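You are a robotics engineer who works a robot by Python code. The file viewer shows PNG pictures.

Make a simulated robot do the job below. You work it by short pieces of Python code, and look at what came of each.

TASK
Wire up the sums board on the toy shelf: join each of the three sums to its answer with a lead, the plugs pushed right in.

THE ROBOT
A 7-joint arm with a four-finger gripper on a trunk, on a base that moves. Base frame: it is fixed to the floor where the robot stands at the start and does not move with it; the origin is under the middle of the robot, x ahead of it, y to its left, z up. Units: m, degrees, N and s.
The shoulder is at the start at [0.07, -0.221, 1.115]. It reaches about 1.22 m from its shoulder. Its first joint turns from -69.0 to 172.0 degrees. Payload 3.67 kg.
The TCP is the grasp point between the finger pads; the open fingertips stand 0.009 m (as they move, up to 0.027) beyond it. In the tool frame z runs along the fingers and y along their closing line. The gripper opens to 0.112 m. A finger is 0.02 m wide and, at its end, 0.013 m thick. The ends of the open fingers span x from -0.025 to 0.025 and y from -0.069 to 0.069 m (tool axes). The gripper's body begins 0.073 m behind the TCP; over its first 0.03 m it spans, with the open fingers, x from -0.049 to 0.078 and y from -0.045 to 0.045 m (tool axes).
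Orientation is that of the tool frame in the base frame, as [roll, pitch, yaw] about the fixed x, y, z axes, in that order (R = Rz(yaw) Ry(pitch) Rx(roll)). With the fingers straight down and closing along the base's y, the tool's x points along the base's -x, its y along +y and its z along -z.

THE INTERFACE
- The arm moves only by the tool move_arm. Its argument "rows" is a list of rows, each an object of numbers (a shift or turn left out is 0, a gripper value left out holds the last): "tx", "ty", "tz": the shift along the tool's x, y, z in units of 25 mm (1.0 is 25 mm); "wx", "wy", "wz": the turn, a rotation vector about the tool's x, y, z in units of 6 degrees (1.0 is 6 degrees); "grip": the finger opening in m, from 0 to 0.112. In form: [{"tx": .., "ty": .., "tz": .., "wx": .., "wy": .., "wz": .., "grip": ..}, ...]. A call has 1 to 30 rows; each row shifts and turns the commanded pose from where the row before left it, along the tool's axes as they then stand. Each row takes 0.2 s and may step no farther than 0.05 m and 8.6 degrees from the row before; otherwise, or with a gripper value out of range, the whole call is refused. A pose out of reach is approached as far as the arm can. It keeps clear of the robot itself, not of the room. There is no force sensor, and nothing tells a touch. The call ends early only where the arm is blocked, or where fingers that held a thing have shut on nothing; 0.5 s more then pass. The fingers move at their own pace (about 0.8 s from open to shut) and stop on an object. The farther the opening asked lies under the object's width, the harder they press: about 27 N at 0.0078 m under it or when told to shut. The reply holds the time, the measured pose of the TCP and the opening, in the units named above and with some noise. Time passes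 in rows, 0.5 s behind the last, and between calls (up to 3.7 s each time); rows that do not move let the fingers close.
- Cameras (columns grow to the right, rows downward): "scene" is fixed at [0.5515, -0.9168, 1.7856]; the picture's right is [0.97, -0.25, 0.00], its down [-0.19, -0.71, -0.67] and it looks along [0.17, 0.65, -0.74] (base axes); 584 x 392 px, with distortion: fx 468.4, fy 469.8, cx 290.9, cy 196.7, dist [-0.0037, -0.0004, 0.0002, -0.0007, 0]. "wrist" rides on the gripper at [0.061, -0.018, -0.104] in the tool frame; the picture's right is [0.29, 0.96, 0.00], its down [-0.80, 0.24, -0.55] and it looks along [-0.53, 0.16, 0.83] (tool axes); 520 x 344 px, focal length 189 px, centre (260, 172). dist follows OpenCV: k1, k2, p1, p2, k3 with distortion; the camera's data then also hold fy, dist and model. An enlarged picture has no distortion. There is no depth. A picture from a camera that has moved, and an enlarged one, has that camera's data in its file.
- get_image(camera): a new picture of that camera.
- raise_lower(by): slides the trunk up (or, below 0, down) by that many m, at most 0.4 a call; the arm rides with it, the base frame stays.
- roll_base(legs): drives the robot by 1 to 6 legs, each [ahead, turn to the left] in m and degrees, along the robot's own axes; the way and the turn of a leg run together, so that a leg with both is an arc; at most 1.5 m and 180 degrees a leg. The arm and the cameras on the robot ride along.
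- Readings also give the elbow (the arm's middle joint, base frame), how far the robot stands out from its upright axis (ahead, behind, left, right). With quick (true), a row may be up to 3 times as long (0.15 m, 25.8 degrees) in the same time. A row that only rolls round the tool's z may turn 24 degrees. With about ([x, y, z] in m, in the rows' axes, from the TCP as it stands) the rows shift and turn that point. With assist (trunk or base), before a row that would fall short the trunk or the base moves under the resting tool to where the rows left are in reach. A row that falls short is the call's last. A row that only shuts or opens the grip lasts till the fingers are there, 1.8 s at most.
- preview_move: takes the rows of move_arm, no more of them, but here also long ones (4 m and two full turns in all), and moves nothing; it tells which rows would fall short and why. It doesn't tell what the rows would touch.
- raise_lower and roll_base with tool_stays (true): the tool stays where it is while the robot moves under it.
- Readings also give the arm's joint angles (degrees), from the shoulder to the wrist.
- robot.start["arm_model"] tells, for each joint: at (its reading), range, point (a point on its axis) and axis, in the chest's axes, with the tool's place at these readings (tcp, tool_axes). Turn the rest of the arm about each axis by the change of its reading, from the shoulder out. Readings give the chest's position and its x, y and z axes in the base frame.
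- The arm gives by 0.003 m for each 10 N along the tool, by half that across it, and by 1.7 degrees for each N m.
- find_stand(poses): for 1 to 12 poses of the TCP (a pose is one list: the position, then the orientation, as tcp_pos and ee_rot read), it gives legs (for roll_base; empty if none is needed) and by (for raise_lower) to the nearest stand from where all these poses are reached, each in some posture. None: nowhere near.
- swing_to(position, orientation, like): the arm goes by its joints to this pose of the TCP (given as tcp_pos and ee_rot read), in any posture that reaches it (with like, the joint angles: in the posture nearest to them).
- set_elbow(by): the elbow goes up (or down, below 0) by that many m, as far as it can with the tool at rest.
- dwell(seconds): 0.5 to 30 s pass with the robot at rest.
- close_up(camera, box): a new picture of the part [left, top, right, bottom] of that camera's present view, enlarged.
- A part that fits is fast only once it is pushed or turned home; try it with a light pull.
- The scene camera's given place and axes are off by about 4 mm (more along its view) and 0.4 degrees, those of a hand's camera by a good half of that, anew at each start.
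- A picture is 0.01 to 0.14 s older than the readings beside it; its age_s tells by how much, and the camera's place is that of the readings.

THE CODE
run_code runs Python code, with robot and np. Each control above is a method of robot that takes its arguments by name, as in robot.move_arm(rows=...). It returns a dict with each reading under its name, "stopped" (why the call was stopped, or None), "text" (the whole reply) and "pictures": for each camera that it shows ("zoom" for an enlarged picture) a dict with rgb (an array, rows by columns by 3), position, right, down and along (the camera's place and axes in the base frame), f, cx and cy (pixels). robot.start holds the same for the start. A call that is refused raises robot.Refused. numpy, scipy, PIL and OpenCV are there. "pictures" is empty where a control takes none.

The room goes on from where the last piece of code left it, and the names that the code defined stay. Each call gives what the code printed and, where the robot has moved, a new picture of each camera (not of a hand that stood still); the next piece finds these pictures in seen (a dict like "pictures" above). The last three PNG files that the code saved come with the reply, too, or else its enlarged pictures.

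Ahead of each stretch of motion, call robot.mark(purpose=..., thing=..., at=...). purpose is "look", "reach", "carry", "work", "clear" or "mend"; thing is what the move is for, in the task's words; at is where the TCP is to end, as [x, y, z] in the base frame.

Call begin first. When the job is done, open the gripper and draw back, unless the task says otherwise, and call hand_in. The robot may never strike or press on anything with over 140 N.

Request:
begin()

```text
The code runs in /workdir/runs/start0.
clock: 0.0
tcp_pos: [0.4268, -0.597, 1.318]
ee_rot: [-179.9, 0.0, 180.0]
finger_gap: 0.112
joint angles: [169.6, -6.9, -57.5, 104.6, 12.8, -75.8, -60.1]
elbow: [0.1834, -0.1875, 1.6224]
trunk travel left (down, up): [-0.563, 0.277]
robot x, y, heading: [0.0022, -0.0004, 0.1]
stands out: [0.487, 0.28, 0.3, 0.676]
chest position: [0.0006, -0.0002, 1.1148]
chest axes: [[1.0, 0.0, -0.0001], [0.0, 1.0, 0.0004], [0.0001, -0.0004, 1.0]]
at 0 s; pictures: scene, wrist
```

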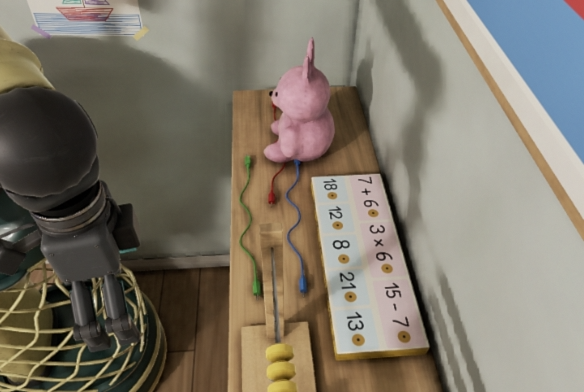

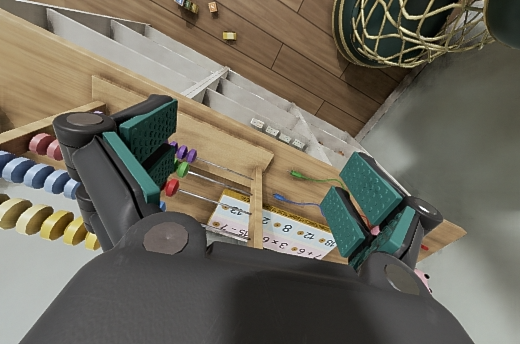

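```python
import cv2, json
from PIL import Image
s=robot.start
print(s.keys())
for k,v in s.items():
    if k not in('pictures',): print(k,v)
for c,p in s['pictures'].items():
    print(c,{k:v for k,v in p.items() if k!='rgb'})
z1=robot.close_up(camera='scene',box=[290,160,450,370])
z2=robot.close_up(camera='scene',box=[220,130,340,310])
z3=robot.close_up(camera='scene',box=[230,70,350,190])
for i,z in enumerate((z1,z2,z3)):
    p=z['pictures']['zoom'];print(p['rgb'].shape,{k:v for k,v in p.items() if k!='rgb'})
```

```text
dict_keys(['stopped', 'text', 'clock', 'tcp_pos', 'ee_rot', 'finger_gap', 'joint angles', 'elbow', 'trunk travel left (down, up)', 'robot x, y, heading', 'stands out', 'chest position', 'chest axes', 'pictures', 'arm_model'])
stopped None
text clock: 0.0
tcp_pos: [0.4268, -0.597, 1.318]
ee_rot: [-179.9, 0.0, 180.0]
finger_gap: 0.112
joint angles: [169.6, -6.9, -57.5, 104.6, 12.8, -75.8, -60.1]
elbow: [0.1834, -0.1875, 1.6224]
trunk travel left (down, up): [-0.563, 0.277]
robot x, y, heading: [0.0022, -0.0004, 0.1]
stands out: [0.487, 0.28, 0.3, 0.676]
chest position: [0.0006, -0.0002, 1.1148]
chest axes: [[1.0, 0.0, -0.0001], [0.0, 1.0, 0.0004], [0.0001, -0.0004, 1.0]]
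clock 0.0
tcp_pos [0.4268, -0.597, 1.318]
ee_rot [-179.9, 0.0, 180.0]
finger_gap 0.112
joint angles [169.6, -6.9, -57.5, 104.6, 12.8, -75.8, -60.1]
elbow [0.1834, -0.1875, 1.6224]
trunk travel left (down, up) [-0.563, 0.277]
robot x, y, heading [0.0022, -0.0004, 0.1]
stands out [0.487, 0.28, 0.3, 0.676]
chest position [0.0006, -0.0002, 1.1148]
chest axes [[1.0, 0.0, -0.0001], [0.0, 1.0, 0.0004], [0.0001, -0.0004, 1.0]]
arm_model {'at': [169.6, -6.86, -57.49, 104.61, 12.85, -75.84, -60.08], 'range': [[-66.0, 170.0], [-23.0, 147.0], [-147.0, 147.0], [2.0, 144.0], [-164.0, 164.0], [-115.0, 115.0], [-172.0, 172.0]], 'point': [[0.0699, -0.1357, 0.0001], [0.0699, -0.221, 0.0002], [0.0978, -0.2024, 0.1525], [0.1831, -0.1893, 0.508], [0.2688, -0.3219, 0.5051], [0.4267, -0.5962, 0.4254], [0.4268, -0.5962, 0.3704]], 'axis': [[0.0, -1.0, 0.0004], [0.9836, -0.0001, -0.1805], [0.1792, 0.1198, 0.9765], [0.8178, 0.5335, -0.2156], [0.4839, -0.8404, -0.2441], [-0.8666, -0.499, -0.0001], [0.0004, -0.0005, -1.0]], 'slides': [False, False, False, False, False, False, False], 'tcp': [0.4268, -0.5963, 0.204], 'tool_axes': [[-1.0, -0.0002, -0.0004], [-0.0002, 1.0, -0.0005], [0.0004, -0.0005, -1.0]]}
scene {'position': array([ 0.5515, -0.9168,  1.7856]), 'right': array([ 0.9678, -0.2516,  0.    ]), 'down': array([-0.1858, -0.7149, -0.6741]), 'along': array([ 0.1696,  0.6524, -0.7387]), 'f': 468.4, 'cx': 290.9, 'cy': 196.7, 'fy': 469.8, 'dist': array([-0.0037, -0.0004,  0.0002, -0.0007,  0.    ]), 'model': 'radial', 'age_s': 0.088}
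wrist {'position': array([ 0.367 , -0.6165,  1.422 ]), 'right': array([-2.893e-01,  9.572e-01,  1.000e-04]), 'down': array([0.7964, 0.2407, 0.5548]), 'along': array([ 0.531 ,  0.1606, -0.832 ]), 'f': 189.3, 'cx': 260.0, 'cy': 172.0, 'age_s': 0.089}
(391, 584, 3) {'position': array([ 0.5515, -0.9168,  1.7856]), 'right': array([ 0.9678, -0.2516,  0.    ]), 'down': array([-0.1858, -0.7149, -0.6741]), 'along': array([ 0.1696,  0.6524, -0.7387]), 'f': 874.9, 'cx': 143.9, 'cy': 68.2, 'age_s': 0.088}
(391, 584, 3) {'position': array([ 0.5515, -0.9168,  1.7856]), 'right': array([ 0.9678, -0.2516,  0.    ]), 'down': array([-0.1858, -0.7149, -0.6741]), 'along': array([ 0.1696,  0.6524, -0.7387]), 'f': 1021.6, 'cx': 315.6, 'cy': 145.0, 'age_s': 0.088}
(391, 584, 3) {'position': array([ 0.5515, -0.9168,  1.7856]), 'right': array([ 0.9678, -0.2516,  0.    ]), 'down': array([-0.1858, -0.7149, -0.6741]), 'along': array([ 0.1696,  0.6524, -0.7387]), 'f': 1531.0, 'cx': 294.7, 'cy': 413.1, 'age_s': 0.088}
at 0 s; pictures: 002_zoom.png, 003_zoom.png, 004_zoom.png
```

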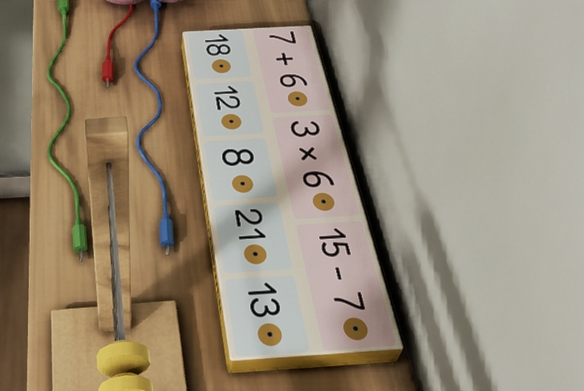

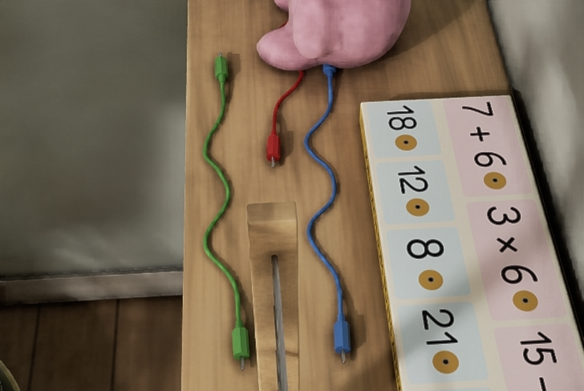

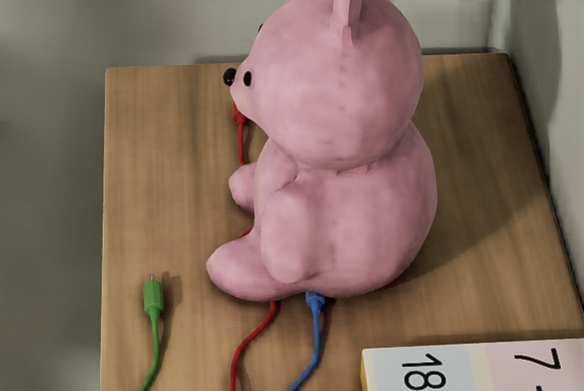

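```python
def zoom(cam,box,name=None,scale=1):
    z=robot.close_up(camera=cam,box=box); p=z['pictures']['zoom']
    if name: save(p['rgb'],name,scale)
    return p
def save(rgb,name,scale=1):
    im=Image.fromarray(np.asarray(rgb).astype(np.uint8))
    if scale!=1: im=im.resize((int(im.width*scale),int(im.height*scale)),Image.BICUBIC)
    im.save(name)
w1=zoom('wrist',[200,150,350,260],'w1.png',2)
w2=zoom('wrist',[330,170,480,300],'w2.png',2)
w3=zoom('wrist',[0,40,300,260],'w3.png',2)
for p in (w1,w2,w3): print(p['rgb'].shape,p['f'],p['cx'],p['cy'])
```

```text
(344, 520, 3) 592.1 213.1 68.8
(344, 520, 3) 501.0 -123.7 5.3
(344, 520, 3) 296.1 406.5 206.4
at 0 s; pictures: w1.png, w2.png, w3.png
```

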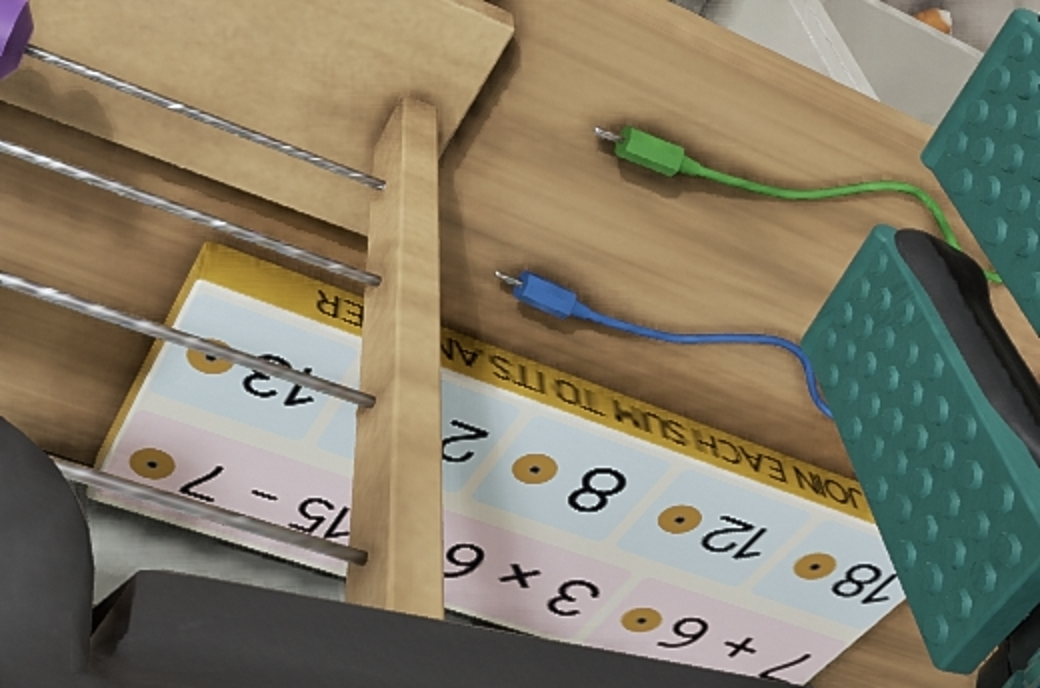

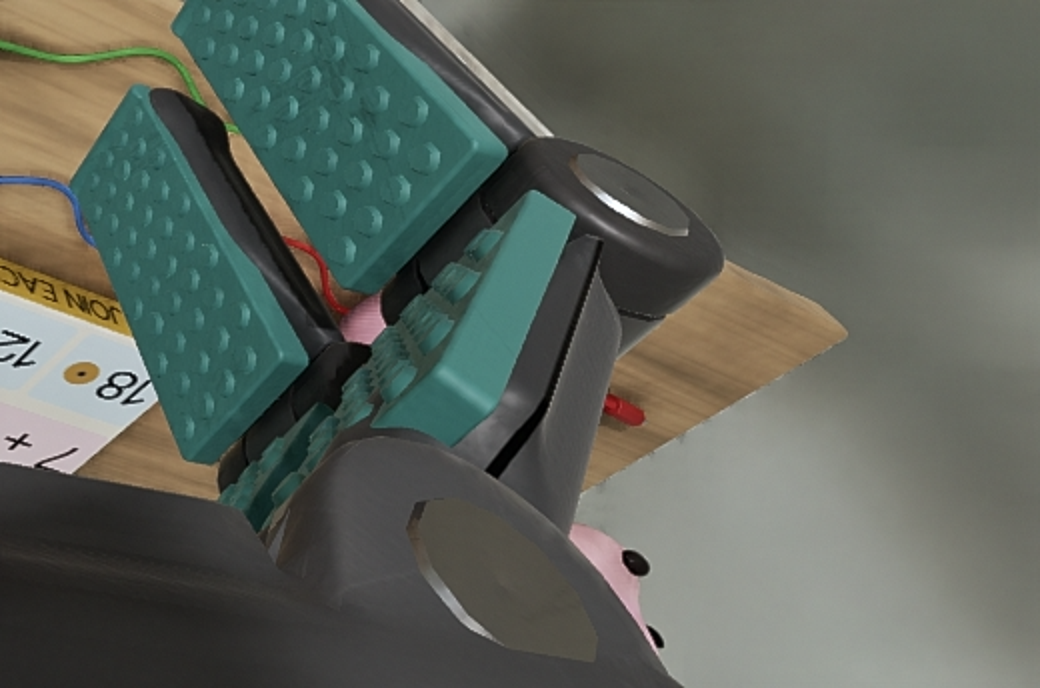

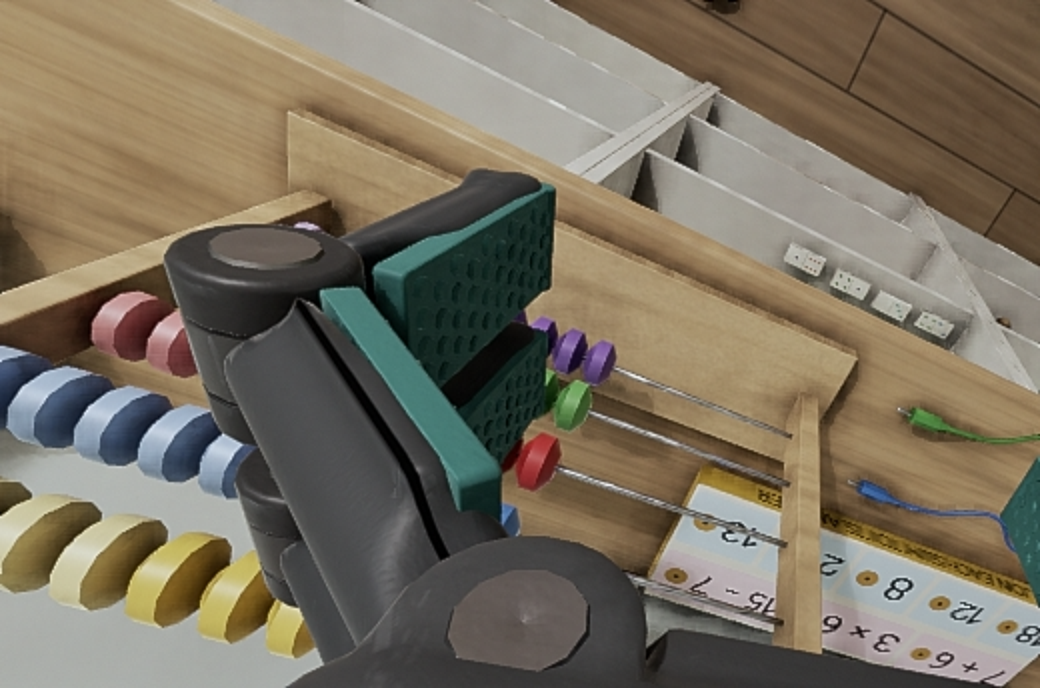

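```python
from scipy.spatial.transform import Rotation as Rot
np.set_printoptions(precision=4,suppress=True,linewidth=150)
def ray(p,u,v):
    fy=p.get('fy',p['f'])
    d=np.array(p['right'])*(u-p['cx'])/p['f']+np.array(p['down'])*(v-p['cy'])/fy+np.array(p['along'])
    return np.array(p['position'],float),d/np.linalg.norm(d)
def tri(*rays):
    A=np.zeros((3,3));b=np.zeros(3)
    for o,d in rays:
        M=np.eye(3)-np.outer(d,d);A+=M;b+=M@o
    x=np.linalg.solve(A,b)
    e=[np.linalg.norm(np.cross(x-o,d)) for o,d in rays]
    return x,np.array(e)
def onz(p,u,v,z):
    o,d=ray(p,u,v);return o+d*(z-o[2])/d[2]
def proj(p,X):
    r=np.array(X)-np.array(p['position']);zz=r@np.array(p['along'])
    return np.array([p['cx']+p['f']*(r@np.array(p['right']))/zz,p['cy']+p.get('fy',p['f'])*(r@np.array(p['down']))/zz])
Z1=z1['pictures']['zoom'];Z2=z2['pictures']['zoom'];Z3=z3['pictures']['zoom']
def h(u,v,s=2): return ((u+.5)/s-.5,(v+.5)/s-.5)
pts={'18':((221,66),(814,567)),'12':((231,121.5),(679,519.5)),'8':((242,183.5),(534,469)),'13':((269.5,334),(210,357)),'7+6':((297.5,99),(641,620)),'15-7':((355.5,328.5),(152,464)),
'gtip':((81,261),(596,131)),'btip':((167,254),(497,275)),'postTop':((106,121),(0,0)),'bcorner':((229,359),(197,281)),'basecorner':((176,301),(512,25))}
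for k,(a,b) in pts.items():
    print(k,*tri(ray(Z1,*a),ray(w1,*h(*b))))
print('shelfcorner',tri(ray(Z3,106,68),ray(w2,*h(848,333))))
print('nose',tri(ray(Z3,229,76),ray(w2,*h(636,562))))
print('redfar',tri(ray(Z3,238,117),ray(w2,*h(612,403))))
```

```text
18 [ 0.8117 -0.2726  1.0347] [0.0002 0.0002]
12 [ 0.7965 -0.355   1.0354] [0.0001 0.0001]
8 [ 0.781  -0.4374  1.0368] [0.0001 0.0001]
13 [ 0.7511 -0.6008  1.0388] [0.0001 0.0001]
7+6 [ 0.8799 -0.3412  1.0342] [0.0008 0.0008]
15-7 [ 0.8295 -0.6143  1.0371] [0.0006 0.0006]
gtip [ 0.6026 -0.4725  1.0165] [0.0003 0.0003]
btip [ 0.6871 -0.4867  1.0168] [0.0004 0.0004]
postTop [ 0.534  -0.6145  1.3203] [0.0973 0.0973]
bcorner [ 0.7079 -0.6146  1.0402] [0.0001 0.0001]
basecorner [ 0.7051 -0.4439  0.7762] [0.0274 0.0274]
shelfcorner (array([0.6758, 0.2246, 0.9932]), array([0.0006, 0.0006]))
nose (array([ 0.7328, -0.0349,  1.1518]), array([0.0005, 0.0005]))
redfar (array([0.7688, 0.1092, 1.0062]), array([0.0007, 0.0007]))
at 0 s; pictures: none, as the robot has not moved
```

```python
a1=zoom('scene',[235,255,325,315],'a1.png',2)
a2=zoom('scene',[232,145,322,212],'a2.png',2)
a3=zoom('wrist',[262,160,322,210],'a3.png',2)
for p in (a1,a2,a3): print(p['rgb'].shape,p['f'],p['cx'],p['cy'])
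```

```text
(391, 584, 3) 3037.0 362.4 -375.2
(391, 584, 3) 2745.8 373.5 301.9
(344, 520, 3) 1302.7 39.8 82.6
at 0 s; pictures: a1.png, a2.png, a3.png
```

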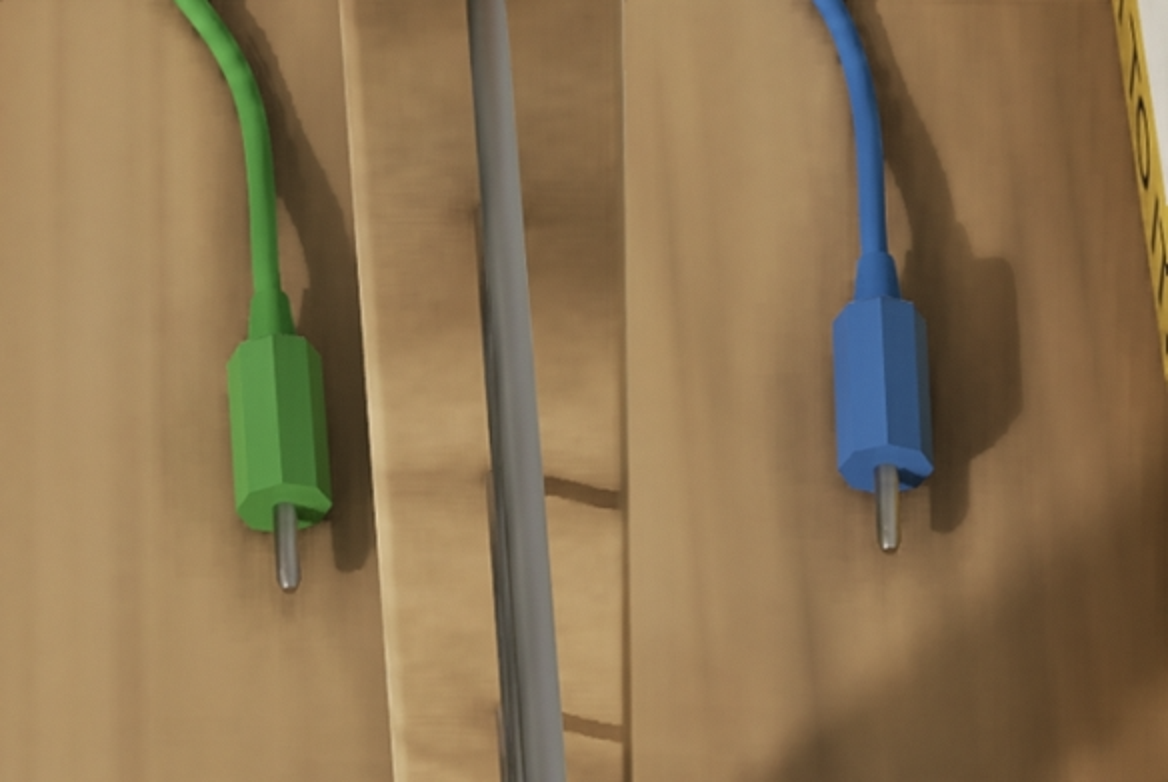

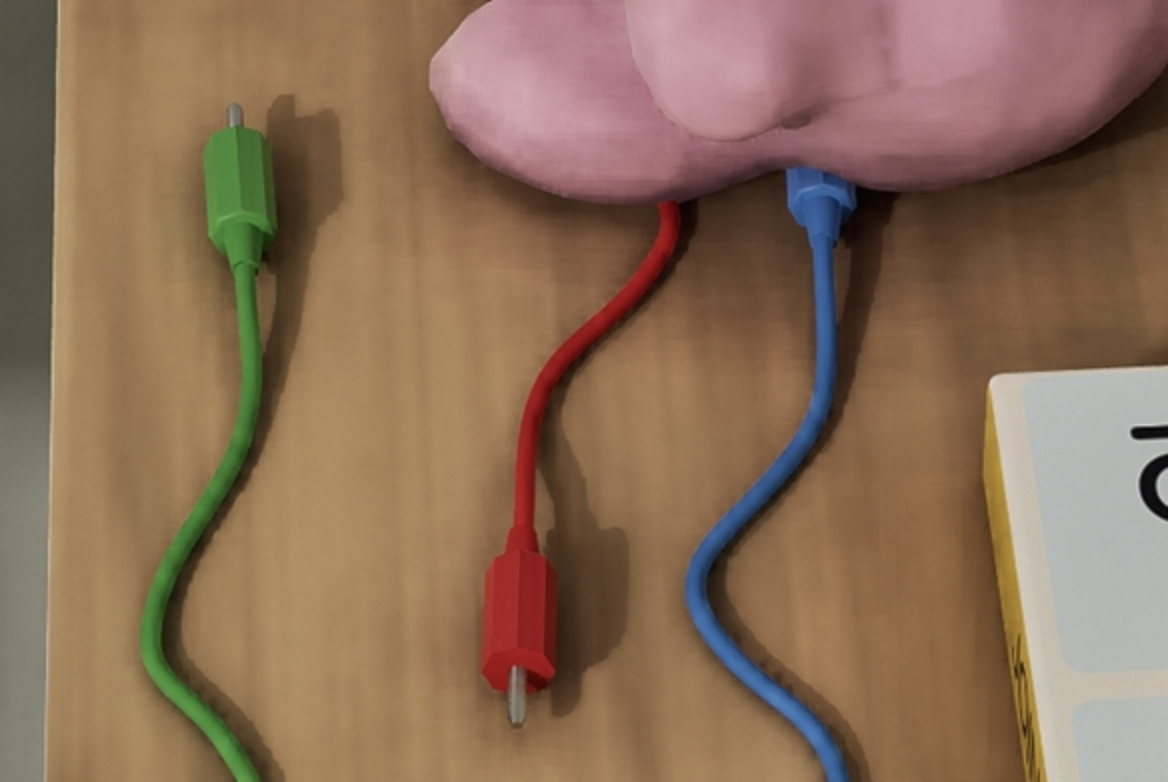

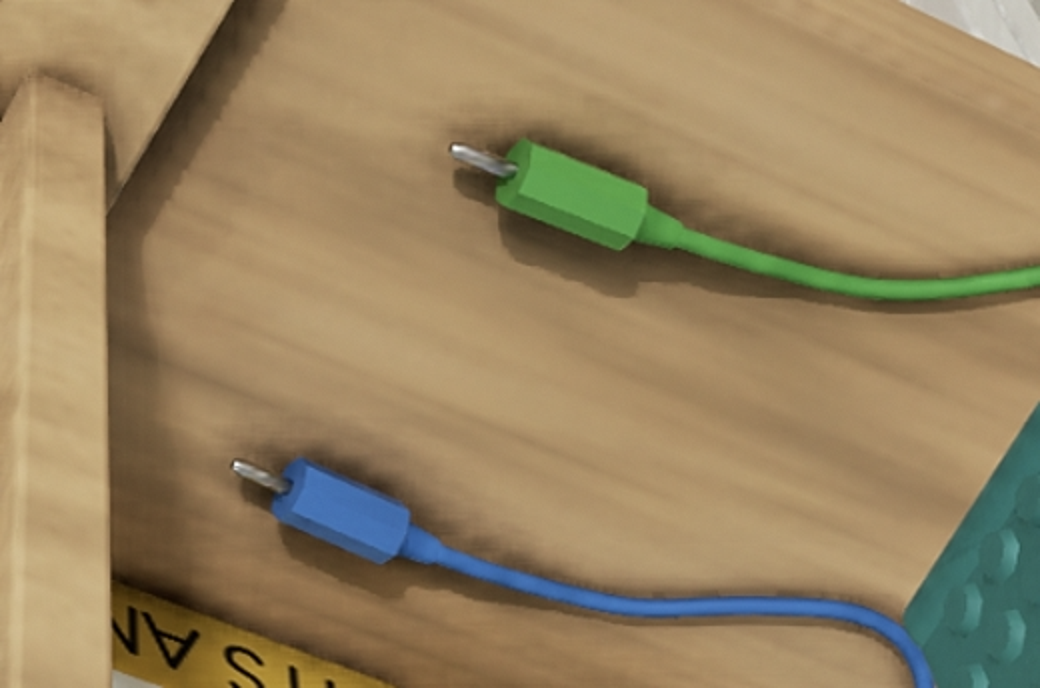

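```python
S0=s['pictures']['scene'];W0=s['pictures']['wrist']
for k,a,b in [('gtip',(289,588),(451,149)),('gface',(285,506),(513,172)),('gbootend',(268,294),(682,235)),('btip',(889,549),(233,465)),('bface',(885,468),(288,487)),('bbootend',(875,256),(441,553))]:
    print(k,*tri(ray(a1,*h(*a)),ray(a3,*h(*b))))
zp=1.016
for k,a in [('gL',(232,430)),('gR',(327,430)),('g rear side',(322,355)),('g front side',(331,503)),('pinL',(277,550)),('pinR',(299,550)),('cabL',(250,230)),('cabR',(277,230))]:
    print(k,onz(a1,*h(*a),zp))
for k,a in [('shelf far-front',(232.5,91)),('far-back',(356,86)),('front near',(228,390)),('back near',(443,390))]:
    print(k,onz(S0,*a,1.008))
big=zoom('scene',[200,20,460,195],'b1.png',2)
big2=zoom('scene',[200,210,470,391],'b2.png',2)
def ortho(p,z,x0,x1,y0,y1,res):
    xs=np.arange(x0,x1,res);ys=np.arange(y1,y0,-res)
    X,Y=np.meshgrid(xs,ys);P=np.stack([X,Y,np.full_like(X,z)],-1)-p['position']
    zz=P@p['along'];u=p['cx']+p['f']*(P@p['right'])/zz;v=p['cy']+p.get('fy',p['f'])*(P@p['down'])/zz
    return cv2.remap(np.asarray(p['rgb']).astype(np.uint8),u.astype(np.float32),v.astype(np.float32),cv2.INTER_CUBIC)
im=ortho(S0,1.012,0.45,1.1,-0.75,0.25,0.001)
for x in np.arange(0.5,1.1,0.1):
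    c=int(round((x-0.45)*1000));cv2.line(im,(c,0),(c,1000),(255,255,255),1);cv2.putText(im,'%.1f'%x,(c+2,12),0,0.4,(255,255,0))
for y in np.arange(-0.7,0.25,0.1):
    r=int(round((0.25-y)*1000));cv2.line(im,(0,r),(650,r),(255,255,255),1);cv2.putText(im,'%.1f'%y,(2,r-2),0,0.4,(255,255,0))
save(im,'ortho.png')
```

```text
gtip [ 0.6026 -0.4727  1.0165] [0.0005 0.0005]
gface [ 0.6048 -0.459   1.0154] [0.0007 0.0007]
gbootend [ 0.6099 -0.4219  1.0136] [0.0006 0.0006]
btip [ 0.6875 -0.4871  1.0154] [0.0001 0.0001]
bface [ 0.6906 -0.4739  1.0147] [0.0003 0.0003]
bbootend [ 0.6993 -0.4372  1.0131] [0.0001 0.0001]
gL [ 0.6001 -0.4443  1.016 ]
gR [ 0.6135 -0.4477  1.016 ]
g rear side [ 0.6154 -0.4351  1.016 ]
g front side [ 0.6115 -0.4598  1.016 ]
pinL [ 0.6024 -0.4653  1.016 ]
pinR [ 0.6055 -0.4661  1.016 ]
cabL [ 0.6095 -0.4112  1.016 ]
cabR [ 0.6134 -0.4122  1.016 ]
shelf far-front [0.6717 0.202  1.008 ]
far-back [1.018  0.1371 1.008 ]
front near [ 0.5233 -0.6168  1.008 ]
back near [ 0.8633 -0.7052  1.008 ]
at 0 s; pictures: b1.png, b2.png, ortho.png
```

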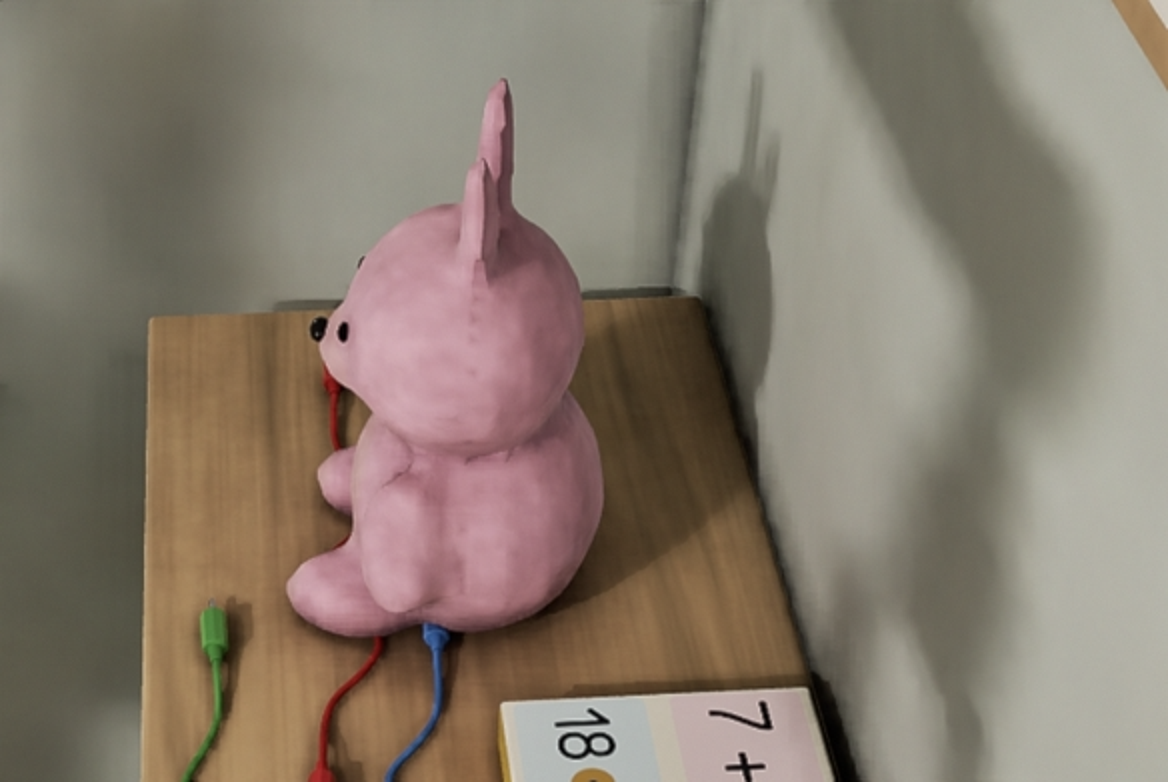

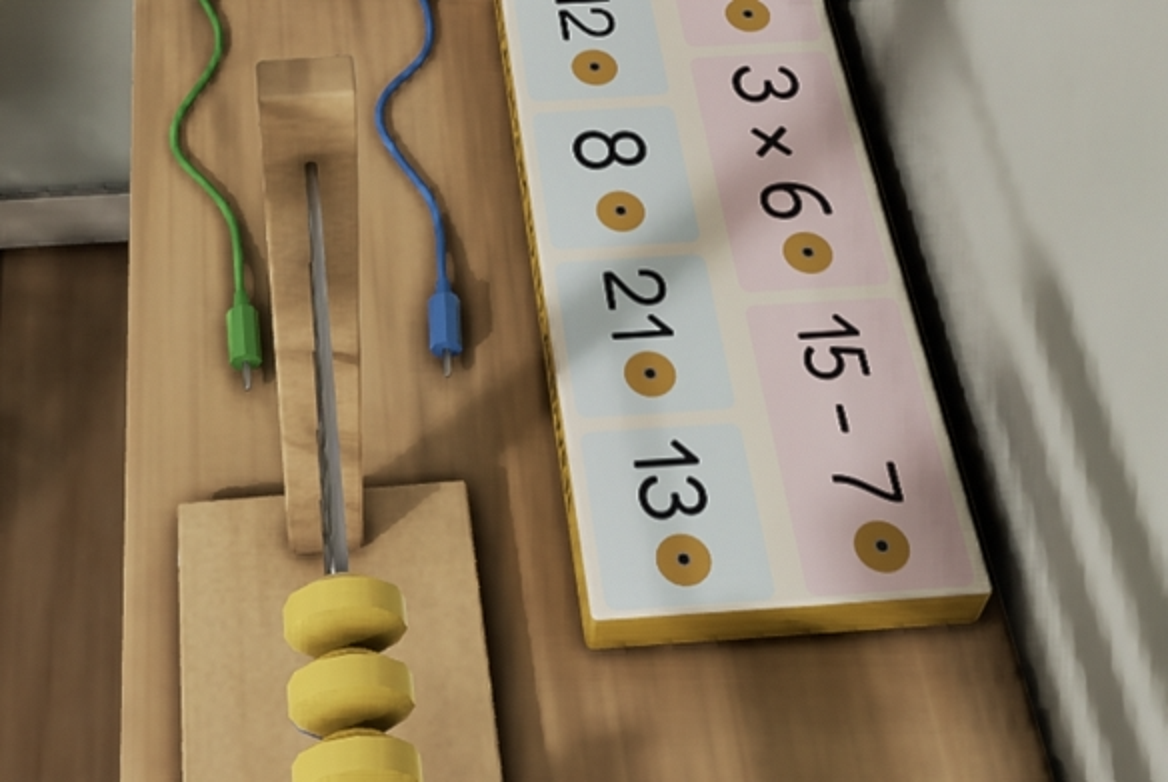

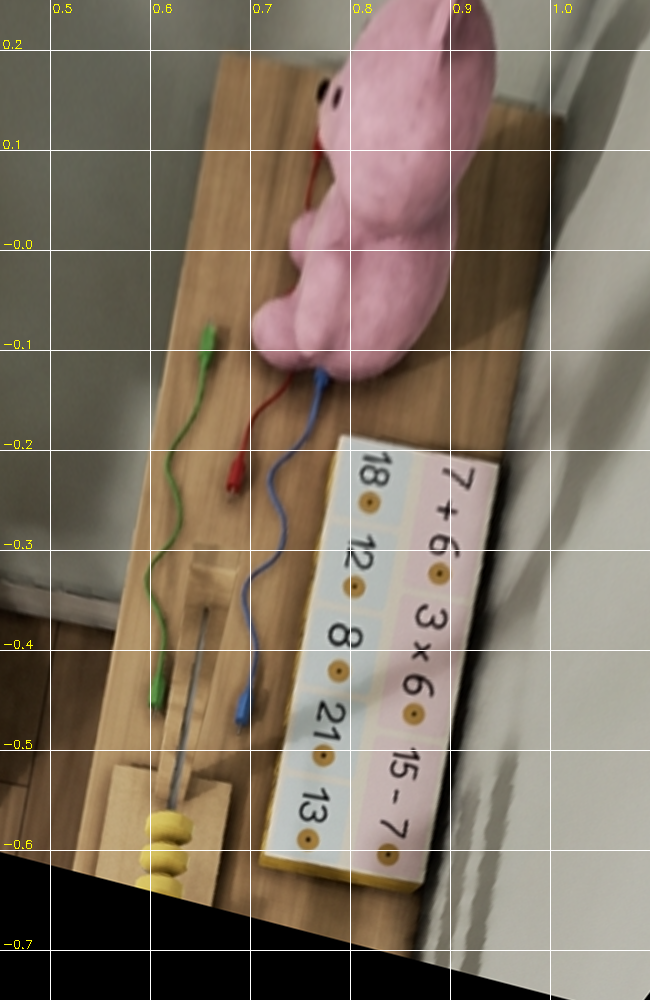

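```python
g1=zoom('scene',[0,170,200,370],'g1.png',2)
g2=zoom('scene',[0,20,240,260],'g2.png',2)
g3=zoom('wrist',[300,140,430,260],'g3.png',2)
print(onz(S0,165,350,0.1),onz(W0,335,30,0.1))
```

```text
[ 0.2857 -0.061   0.1   ] [ 0.1753 -0.236   0.1   ]
at 0 s; pictures: g1.png, g2.png, g3.png
```

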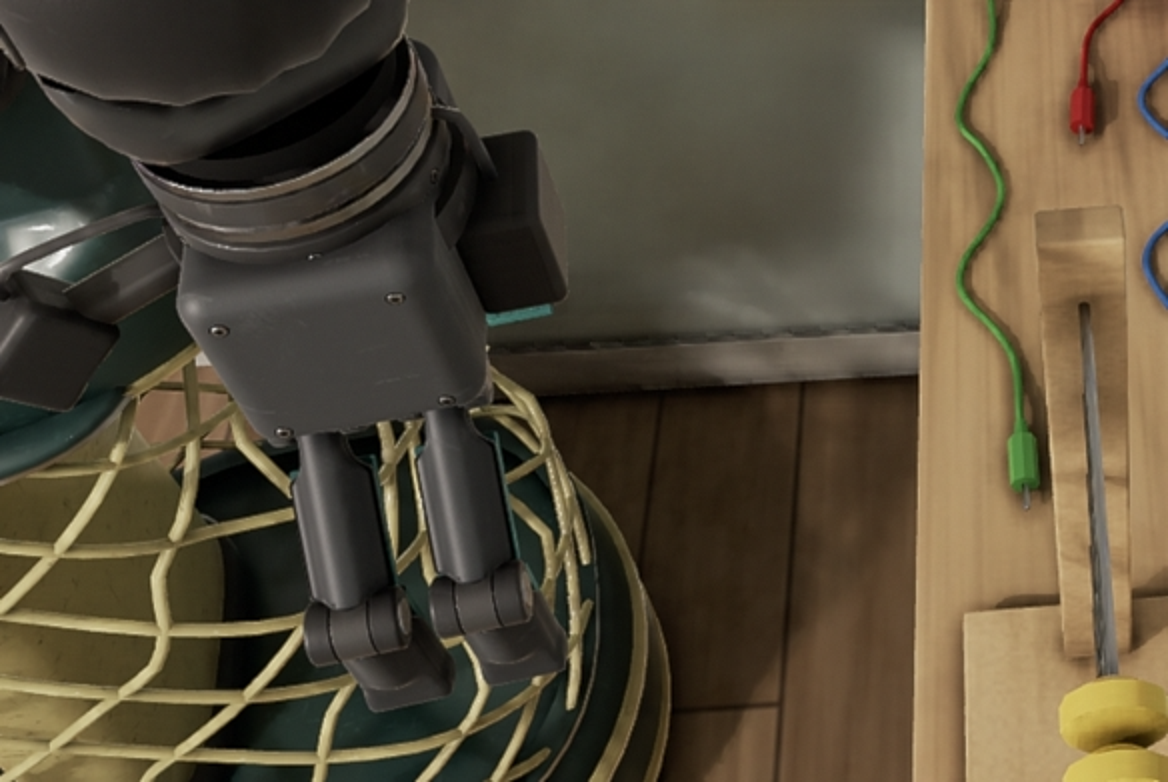

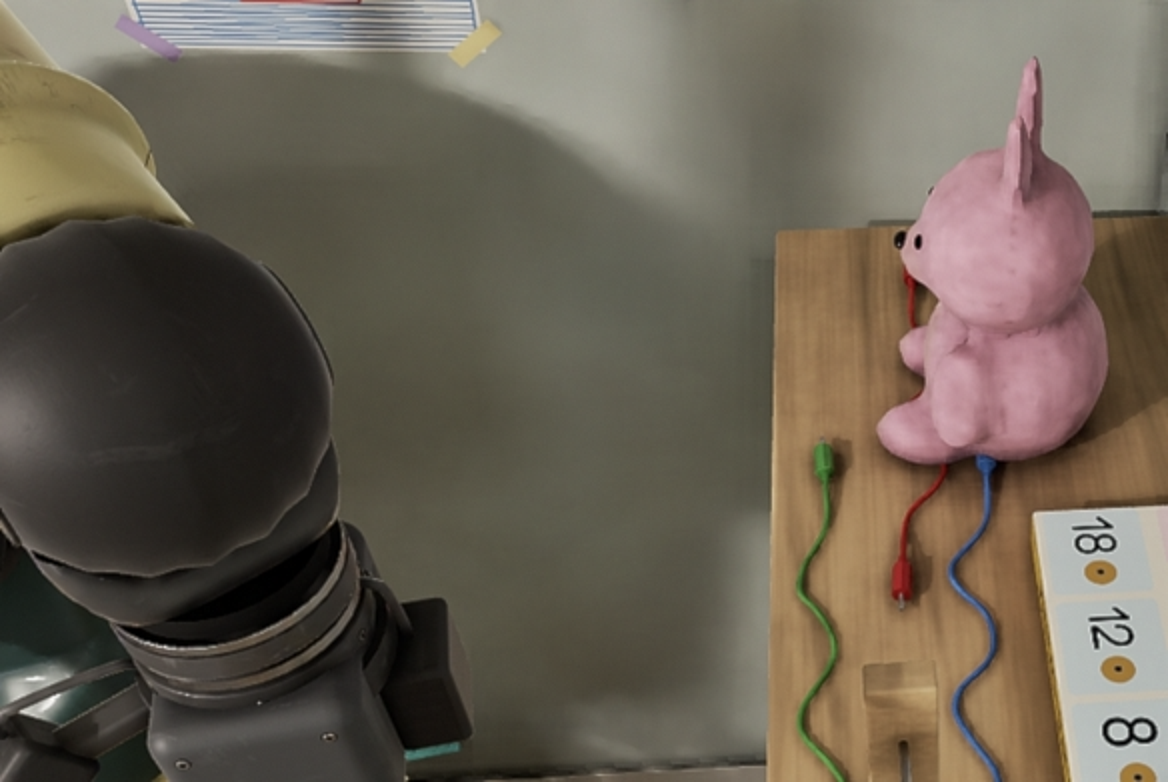

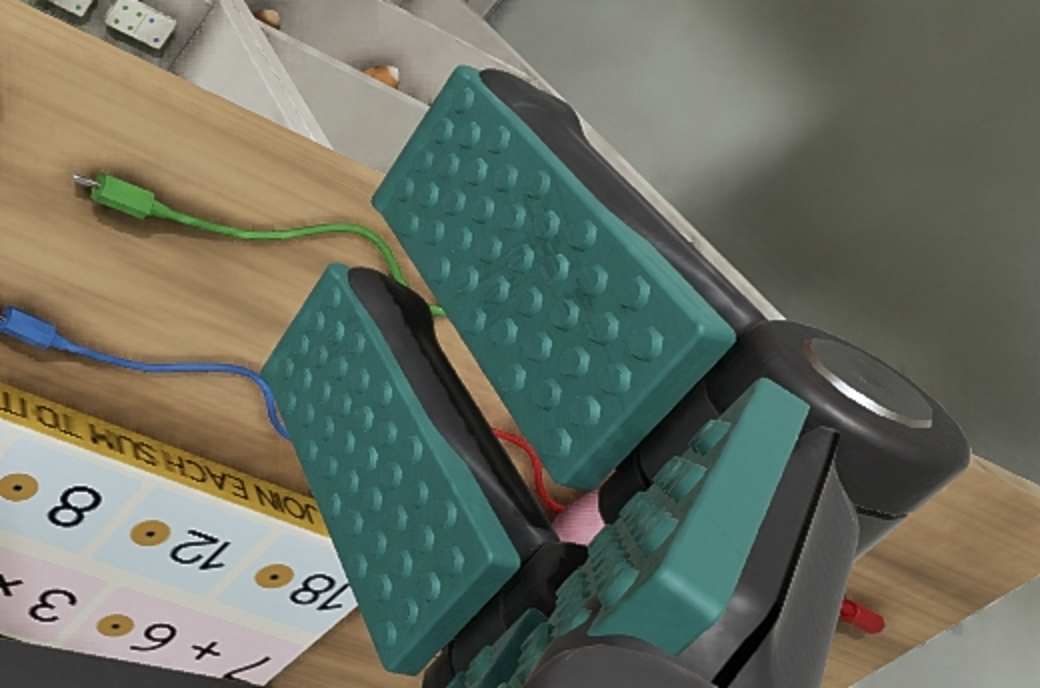

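```python
def Rm(e): return Rot.from_euler('xyz',e,degrees=True).as_matrix()
def eul(R): return Rot.from_matrix(R).as_euler('xyz',degrees=True)
P0=np.array(s['tcp_pos']);R0=Rm(s['ee_rot'])
def toolray(p,u,v,P,R):
    o,d=ray(p,u,v);return R.T@(o-P),R.T@d
def onplane(o,d,ax,val): return o+d*(val-o[ax])/d[ax]
for k,a in [('tip+x outer',(460,66)),('tip+x inner',(372,202)),('base+x outer',(705,338)),('base+x inner',(555,480)),('tip-x inner',(330,266)),('tip-x outer',(261,368)),('base-x inner',(498,568)),('base-x outer',(386,668))]:
    print(k,onplane(*toolray(g3,*h(*a),P0,R0),1,0.056))
print('scene')
for k,a,ax,val in [('box corner top',(534,132),0,-0.049),('box corner bot',(567,295),0,-0.049),('box far',(566,225),0,-0.049),('teal',(552,316),0,-0.045),('body L',(178,292),1,-0.03),('body R',(488,385),1,-0.03),('body botL',(272,445),1,-0.035),('ringL',(135,165),1,-0.015),('ringR',(432,110),1,0.015),('tipA',(372,711),1,-0.069),('tipB',(450,695),1,-0.069),('tipC',(490,685),1,-0.069),('tipD',(566,670),1,-0.069),('knL',(305,640),1,-0.069),('knR',(530,590),1,-0.069)]:
    print(k,onplane(*toolray(g1,*h(*a),P0,R0),ax,val))
wc=P0+R0@np.array([0,0,-0.221])
print(proj(g2,wc)*2)
for a in [(333,380),(130,218),(170,572),(340,500),(270,270)]:
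    o,d=ray(g2,*h(*a));print(a,np.linalg.norm(np.cross(wc-o,d)))
AM=s['arm_model'];AX=np.array(AM['axis']);AX/=np.linalg.norm(AX,axis=1)[:,None];PT=np.array(AM['point']);Q0=np.array(AM['at']);RNG=np.array(AM['range'])
def fk(q,cp=np.array(s['chest position']),cR=np.eye(3)):
    R=np.eye(3);t=np.zeros(3);pts=[];axs=[]
    for i in range(7):
        pts.append(cp+cR@(R@PT[i]+t));axs.append(cR@R@AX[i])
        Ri=Rot.from_rotvec(AX[i]*np.radians(q[i]-Q0[i])).as_matrix()
        t=t+R@(PT[i]-Ri@PT[i]);R=R@Ri
    return cp+cR@(R@np.array(AM['tcp'])+t),cR@R@np.array(AM['tool_axes']).T,np.array(pts),np.array(axs)
print(fk(Q0)[0],fk(np.zeros(7))[2])
th=np.radians(10.4);U=np.array([np.cos(th),-np.sin(th),0]);V=np.array([np.sin(th),np.cos(th),0]);UP=np.array([0,0,1.])
SH=np.array([U,V,UP]).T
uv=lambda X: np.asarray(X)@SH
xy=lambda *a: SH@np.array(a if len(a)==3 else a[0],float)
def onu(p,a,b,uval):
    o,d=ray(p,a,b);return uv(o+d*(uval-o@U)/(d@U))
def onv(p,a,b,val):
    o,d=ray(p,a,b);return uv(o+d*(val-o@V)/(d@V))
print('post foot',uv(onz(big2,*h(290,552),1.022)),uv(onz(big2,*h(363,546),1.022)),'base',uv(onz(big2,*h(180,504),1.022)),uv(onz(big2,*h(466,481),1.022)))
print('post top',onv(big2,*h(259,93),-0.43),onv(big2,*h(355,91),-0.43))
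print('wall corner',[onu(big,*h(*a),0.99) for a in [(672,288),(704,5)]])
print('frame',[onu(S0,*a,0.975) for a in [(438,0),(583,243)]])
```

```text
tip+x outer [0.0228 0.056  0.006 ]
tip+x inner [0.0032 0.056  0.0059]
base+x outer [ 0.0228  0.056  -0.04  ]
base+x inner [ 0.0043  0.056  -0.0388]
tip-x inner [-0.0073  0.056   0.006 ]
tip-x outer [-0.0264  0.056   0.0066]
base-x inner [-0.0059  0.056  -0.0406]
base-x outer [-0.0248  0.056  -0.0391]
scene
box corner top [-0.049   0.0193 -0.1185]
box corner bot [-0.049  -0.0106 -0.0884]
box far [-0.049   0.0159 -0.085 ]
teal [-0.045  -0.0162 -0.0882]
body L [ 0.024  -0.03   -0.1396]
body R [-0.0279 -0.03   -0.0836]
body botL [ 0.0227 -0.035  -0.0841]
ringL [ 0.0243 -0.015  -0.1659]
ringR [-0.0292  0.015  -0.1369]
tipA [ 0.0218 -0.069  -0.0078]
tipB [ 0.0024 -0.069  -0.0067]
tipC [-0.0079 -0.069  -0.0071]
tipD [-0.0271 -0.069  -0.0057]
knL [ 0.0248 -0.069  -0.0495]
knR [-0.0285 -0.069  -0.0492]
[132.2707 412.9202]
(333, 380) 0.04587140599015631
(130, 218) 0.04617673048338323
(170, 572) 0.03913538836060124
(340, 500) 0.05050328310356264
(270, 270) 0.04740665902712643
[ 0.4274 -0.5965  1.3188] [[ 0.0705 -0.1359  1.1149]
 [ 0.0705 -0.2212  1.1149]
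 [ 0.0706 -0.2214  0.9589]
 [ 0.0341 -0.2214  0.5949]
 [ 0.0706 -0.2215  0.4413]
 [ 0.0706 -0.2216  0.1149]
 [ 0.0706 -0.2216  0.0599]]
post foot [ 0.6935 -0.4333  1.022 ] [ 0.7228 -0.4329  1.022 ] base [ 0.6495 -0.4093  1.022 ] [ 0.7669 -0.4076  1.022 ]
post top [ 0.6954 -0.43    1.3146] [ 0.7238 -0.43    1.3129]
wall corner [array([0.99  , 0.4627, 0.9163]), array([0.99  , 0.4594, 1.1316])]
frame [array([ 0.975 , -0.1373,  1.4687]), array([ 0.975 , -0.5798,  1.4626])]
at 0 s; pictures: none, as the robot has not moved
```

```python
from scipy.spatial.transform import Slerp, RotationSpline
from scipy.interpolate import PchipInterpolator, CubicSpline
def hd(a): # horizontal unit vector; a in degrees from +v towards -u
    a=np.radians(a);return V*np.cos(a)-U*np.sin(a)
def Rplug(d,e,al):
    a=np.radians(al);z=np.sin(a)*d-np.cos(a)*e;x=np.cos(a)*d+np.sin(a)*e
    return np.array([x,np.cross(z,x),z]).T
def Rtilt(head,tilt): # tool tilted by tilt from straight down towards heading, camera side up/ahead
    return Rplug(hd(head),UP,tilt)
CMD={'P':P0.copy(),'R':Rm([180,0,180]),'g':0.112}
LAST=s
def path(wps,v=0.03,w=6.0,start=None,ease=True):
    P,R,g=start or (CMD['P'],CMD['R'],CMD['g'])
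    Ps=[P];Rs=[R];gs=[g]
    for wp in wps:
        Ps.append(np.array(wp[0],float));Rs.append(wp[1] if wp[1] is not None else Rs[-1]);gs.append(wp[2] if len(wp)>2 and wp[2] is not None else gs[-1])
    Ps=np.array(Ps);RR=Rot.from_matrix(np.array(Rs))
    dt=[max(np.linalg.norm(Ps[i+1]-Ps[i])/v,np.degrees((RR[i].inv()*RR[i+1]).magnitude())/w,0.3) for i in range(len(Ps)-1)]
    T=np.r_[0,np.cumsum(dt)]
    n=int(np.ceil(T[-1]+(1 if ease and T[-1]>2 else 0)))
    wt=np.ones(n)
    if ease and n>3: wt[0]=wt[-1]=0.5
    ts=np.clip(np.cumsum(wt)/wt.sum()*T[-1],0,T[-1])
    Pi=PchipInterpolator(T,Ps@SH)(ts)@SH.T;Ri=Slerp(T,RR)(ts).as_matrix();gi=np.interp(ts,T,gs)
    return [(Pi[i],Ri[i],float(gi[i])) for i in range(n)]
def torows(poses,start=None):
    P,R,g=start or (CMD['P'],CMD['R'],CMD['g']);rows=[]
    for P2,R2,g2 in poses:
        t=R.T@(P2-P)/0.025;wv=np.degrees(Rot.from_matrix(R.T@R2).as_rotvec())/6
        r=dict(tx=t[0],ty=t[1],tz=t[2],wx=wv[0],wy=wv[1],wz=wv[2]);r={k:float(x) for k,x in r.items()}
        if abs(g2-g)>1e-6: r['grip']=float(g2)
        rows.append(r);P,R,g=P2,R2,g2
    return rows
def report(r):
    Pm=np.array(r['tcp_pos']);Rr=Rm(r['ee_rot'])
    print('stopped:',r['stopped'],'| uvz',uv(Pm),'err mm',(uv(Pm-CMD['P'])*1000).round(1),'rot err',np.degrees(Rot.from_matrix(CMD['R'].T@Rr).as_rotvec()).round(2),'gap',r['finger_gap'])
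    print('   q',r['joint angles'],'elbow',uv(r['elbow']),'chest',r['chest position'])
def run(poses):
    global LAST
    for i in range(0,len(poses),30):
        ch=poses[i:i+30];r=robot.move_arm(rows=torows(ch));LAST=r
        CMD['P'],CMD['R'],CMD['g']=ch[-1];report(r)
        if r['stopped']: print(r['text']);raise RuntimeError('stopped')
    return r
def ik(P,R,q,cp):
    q=np.array(q,float)
    for it in range(30):
        p,Rr,pts,axs=fk(q,cp);e=np.r_[P-p,0.3*Rot.from_matrix(R@Rr.T).as_rotvec()]
        if np.linalg.norm(e)<2e-4:break
        J=np.vstack([np.cross(axs,p-pts).T,0.3*axs.T])
        q+=np.degrees(J.T@np.linalg.solve(J@J.T+1e-5*np.eye(6),e));q=np.clip(q,RNG[:,0],RNG[:,1])
    return q,pts,np.linalg.norm(e)
BOX={'abacus':([0.685,-1.0,1.0],[0.733,-0.416,1.316]),'wall':([0.985,-2,0],[2,2,3])}
def bdist(X,b):
    X=uv(X);return np.linalg.norm(np.maximum(np.maximum(np.array(b[0])-X,X-np.array(b[1])),0),axis=-1)
HS=[((0,0,-0.221),0.052),((0,0,-0.17),0.04),((0,0,-0.13),0.048),((0,0,-0.095),0.048),((0.068,-0.02,-0.112),0.028),((0,0,-0.045),0.04),((0,0,0),0.035)]
def clear(P,R,pts):
    C=[P+R@np.array(c) for c,_ in HS];rad=[r for _,r in HS]
    for t in np.linspace(0,1,14): C.append(pts[5]*(1-t)+pts[3]*t);rad.append(0.048+0.025*t)
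    C=np.array(C);rad=np.array(rad)
    return {k:round(float((bdist(C,b)-rad).min()),3) for k,b in BOX.items()}
def check(poses,dz=0,every=3,q=None):
    q=np.array(LAST['joint angles']) if q is None else q;cp=np.array(LAST['chest position'])+[0,0,dz]
    for i,(P,R,g) in enumerate(poses):
        q,pts,e=ik(P,R,q,cp)
        if i%every==0 or i==len(poses)-1: print(i,uv(P).round(3),q.round(0),'el',uv(pts[3]).round(2),clear(P,R,pts),'' if e<1e-3 else 'SHORT')
    return q
for k,a in [('g2tip',(234,105)),('g2boot',(245,264)),('r1tip',(517,723)),('r1boot',(524,528)),('b2boot',(823,238))]:
    print(k,uv(onz(a2,*h(*a),1.0145)))
pl=path([(xy(0.66,-0.04,1.10),Rtilt(0,70),0.04)],v=0.035,w=7)
check(pl);print();check(pl,0.2)
print(robot.preview_move(rows=torows(pl)))
```

```text
g2tip [0.6632 0.0471 1.0145]
g2boot [ 0.6649 -0.0005  1.0145]
r1tip [ 0.7141 -0.1271  1.0145]
r1boot [ 0.7177 -0.0774  1.0145]
b2boot [ 0.7817 -0.0014  1.0145]
0 [ 0.531 -0.496  1.312] [168.  -7. -57. 105.  14. -78. -58.] el [ 0.23 -0.15  1.62] {'abacus': 0.117, 'wall': 0.395} 
3 [ 0.555 -0.413  1.273] [161. -10. -55. 106.  22. -89. -42.] el [ 0.28 -0.11  1.6 ] {'abacus': 0.075, 'wall': 0.338} 
6 [ 0.578 -0.33   1.235] [155. -12. -53. 107.  32. -98. -27.] el [ 0.33 -0.08  1.57] {'abacus': 0.036, 'wall': 0.295} 
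9 [ 0.602 -0.247  1.196] [ 150.  -14.  -50.  110.   46. -105.  -11.] el [ 0.36 -0.06  1.55] {'abacus': 0.006, 'wall': 0.269} 
12 [ 0.625 -0.164  1.158] [ 146.  -16.  -45.  114.   62. -109.    5.] el [ 0.39 -0.03  1.52] {'abacus': 0.027, 'wall': 0.259} 
15 [ 0.648 -0.081  1.119] [ 143.  -19.  -39.  119.   81. -109.   22.] el [0.4 0.  1.5] {'abacus': 0.084, 'wall': 0.265} 
17 [ 0.66 -0.04  1.1 ] [ 142.  -21.  -35.  121.   91. -107.   29.] el [0.4  0.01 1.49] {'abacus': 0.118, 'wall': 0.273} 

0 [ 0.531 -0.496  1.312] [162.  -1. -53. 120.  18. -54. -61.] el [ 0.29 -0.19  1.8 ] {'abacus': 0.117, 'wall': 0.395} 
3 [ 0.555 -0.413  1.273] [154.  -3. -48. 119.  26. -65. -45.] el [ 0.35 -0.16  1.77] {'abacus': 0.075, 'wall': 0.338} 
6 [ 0.578 -0.33   1.235] [148.  -3. -43. 117.  36. -75. -30.] el [ 0.4  -0.15  1.74] {'abacus': 0.036, 'wall': 0.295} 
9 [ 0.602 -0.247  1.196] [143.  -3. -37. 117.  48. -81. -16.] el [ 0.44 -0.14  1.71] {'abacus': 0.006, 'wall': 0.269} 
12 [ 0.625 -0.164  1.158] [138.  -2. -30. 118.  62. -84.  -3.] el [ 0.48 -0.14  1.68] {'abacus': 0.027, 'wall': 0.259} 
15 [ 0.648 -0.081  1.119] [133.  -0. -22. 119.  78. -84.   8.] el [ 0.51 -0.14  1.64] {'abacus': 0.084, 'wall': 0.265} 
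17 [ 0.66 -0.04  1.1 ] [130.   1. -17. 119.  87. -83.  12.] el [ 0.52 -0.14  1.63] {'abacus': 0.118, 'wall': 0.273} 
{'stopped': None, 'text': 'every row is in reach', 'every row is in reach': '', 'pictures': {}}
at 0 s; pictures: scene, wrist
```

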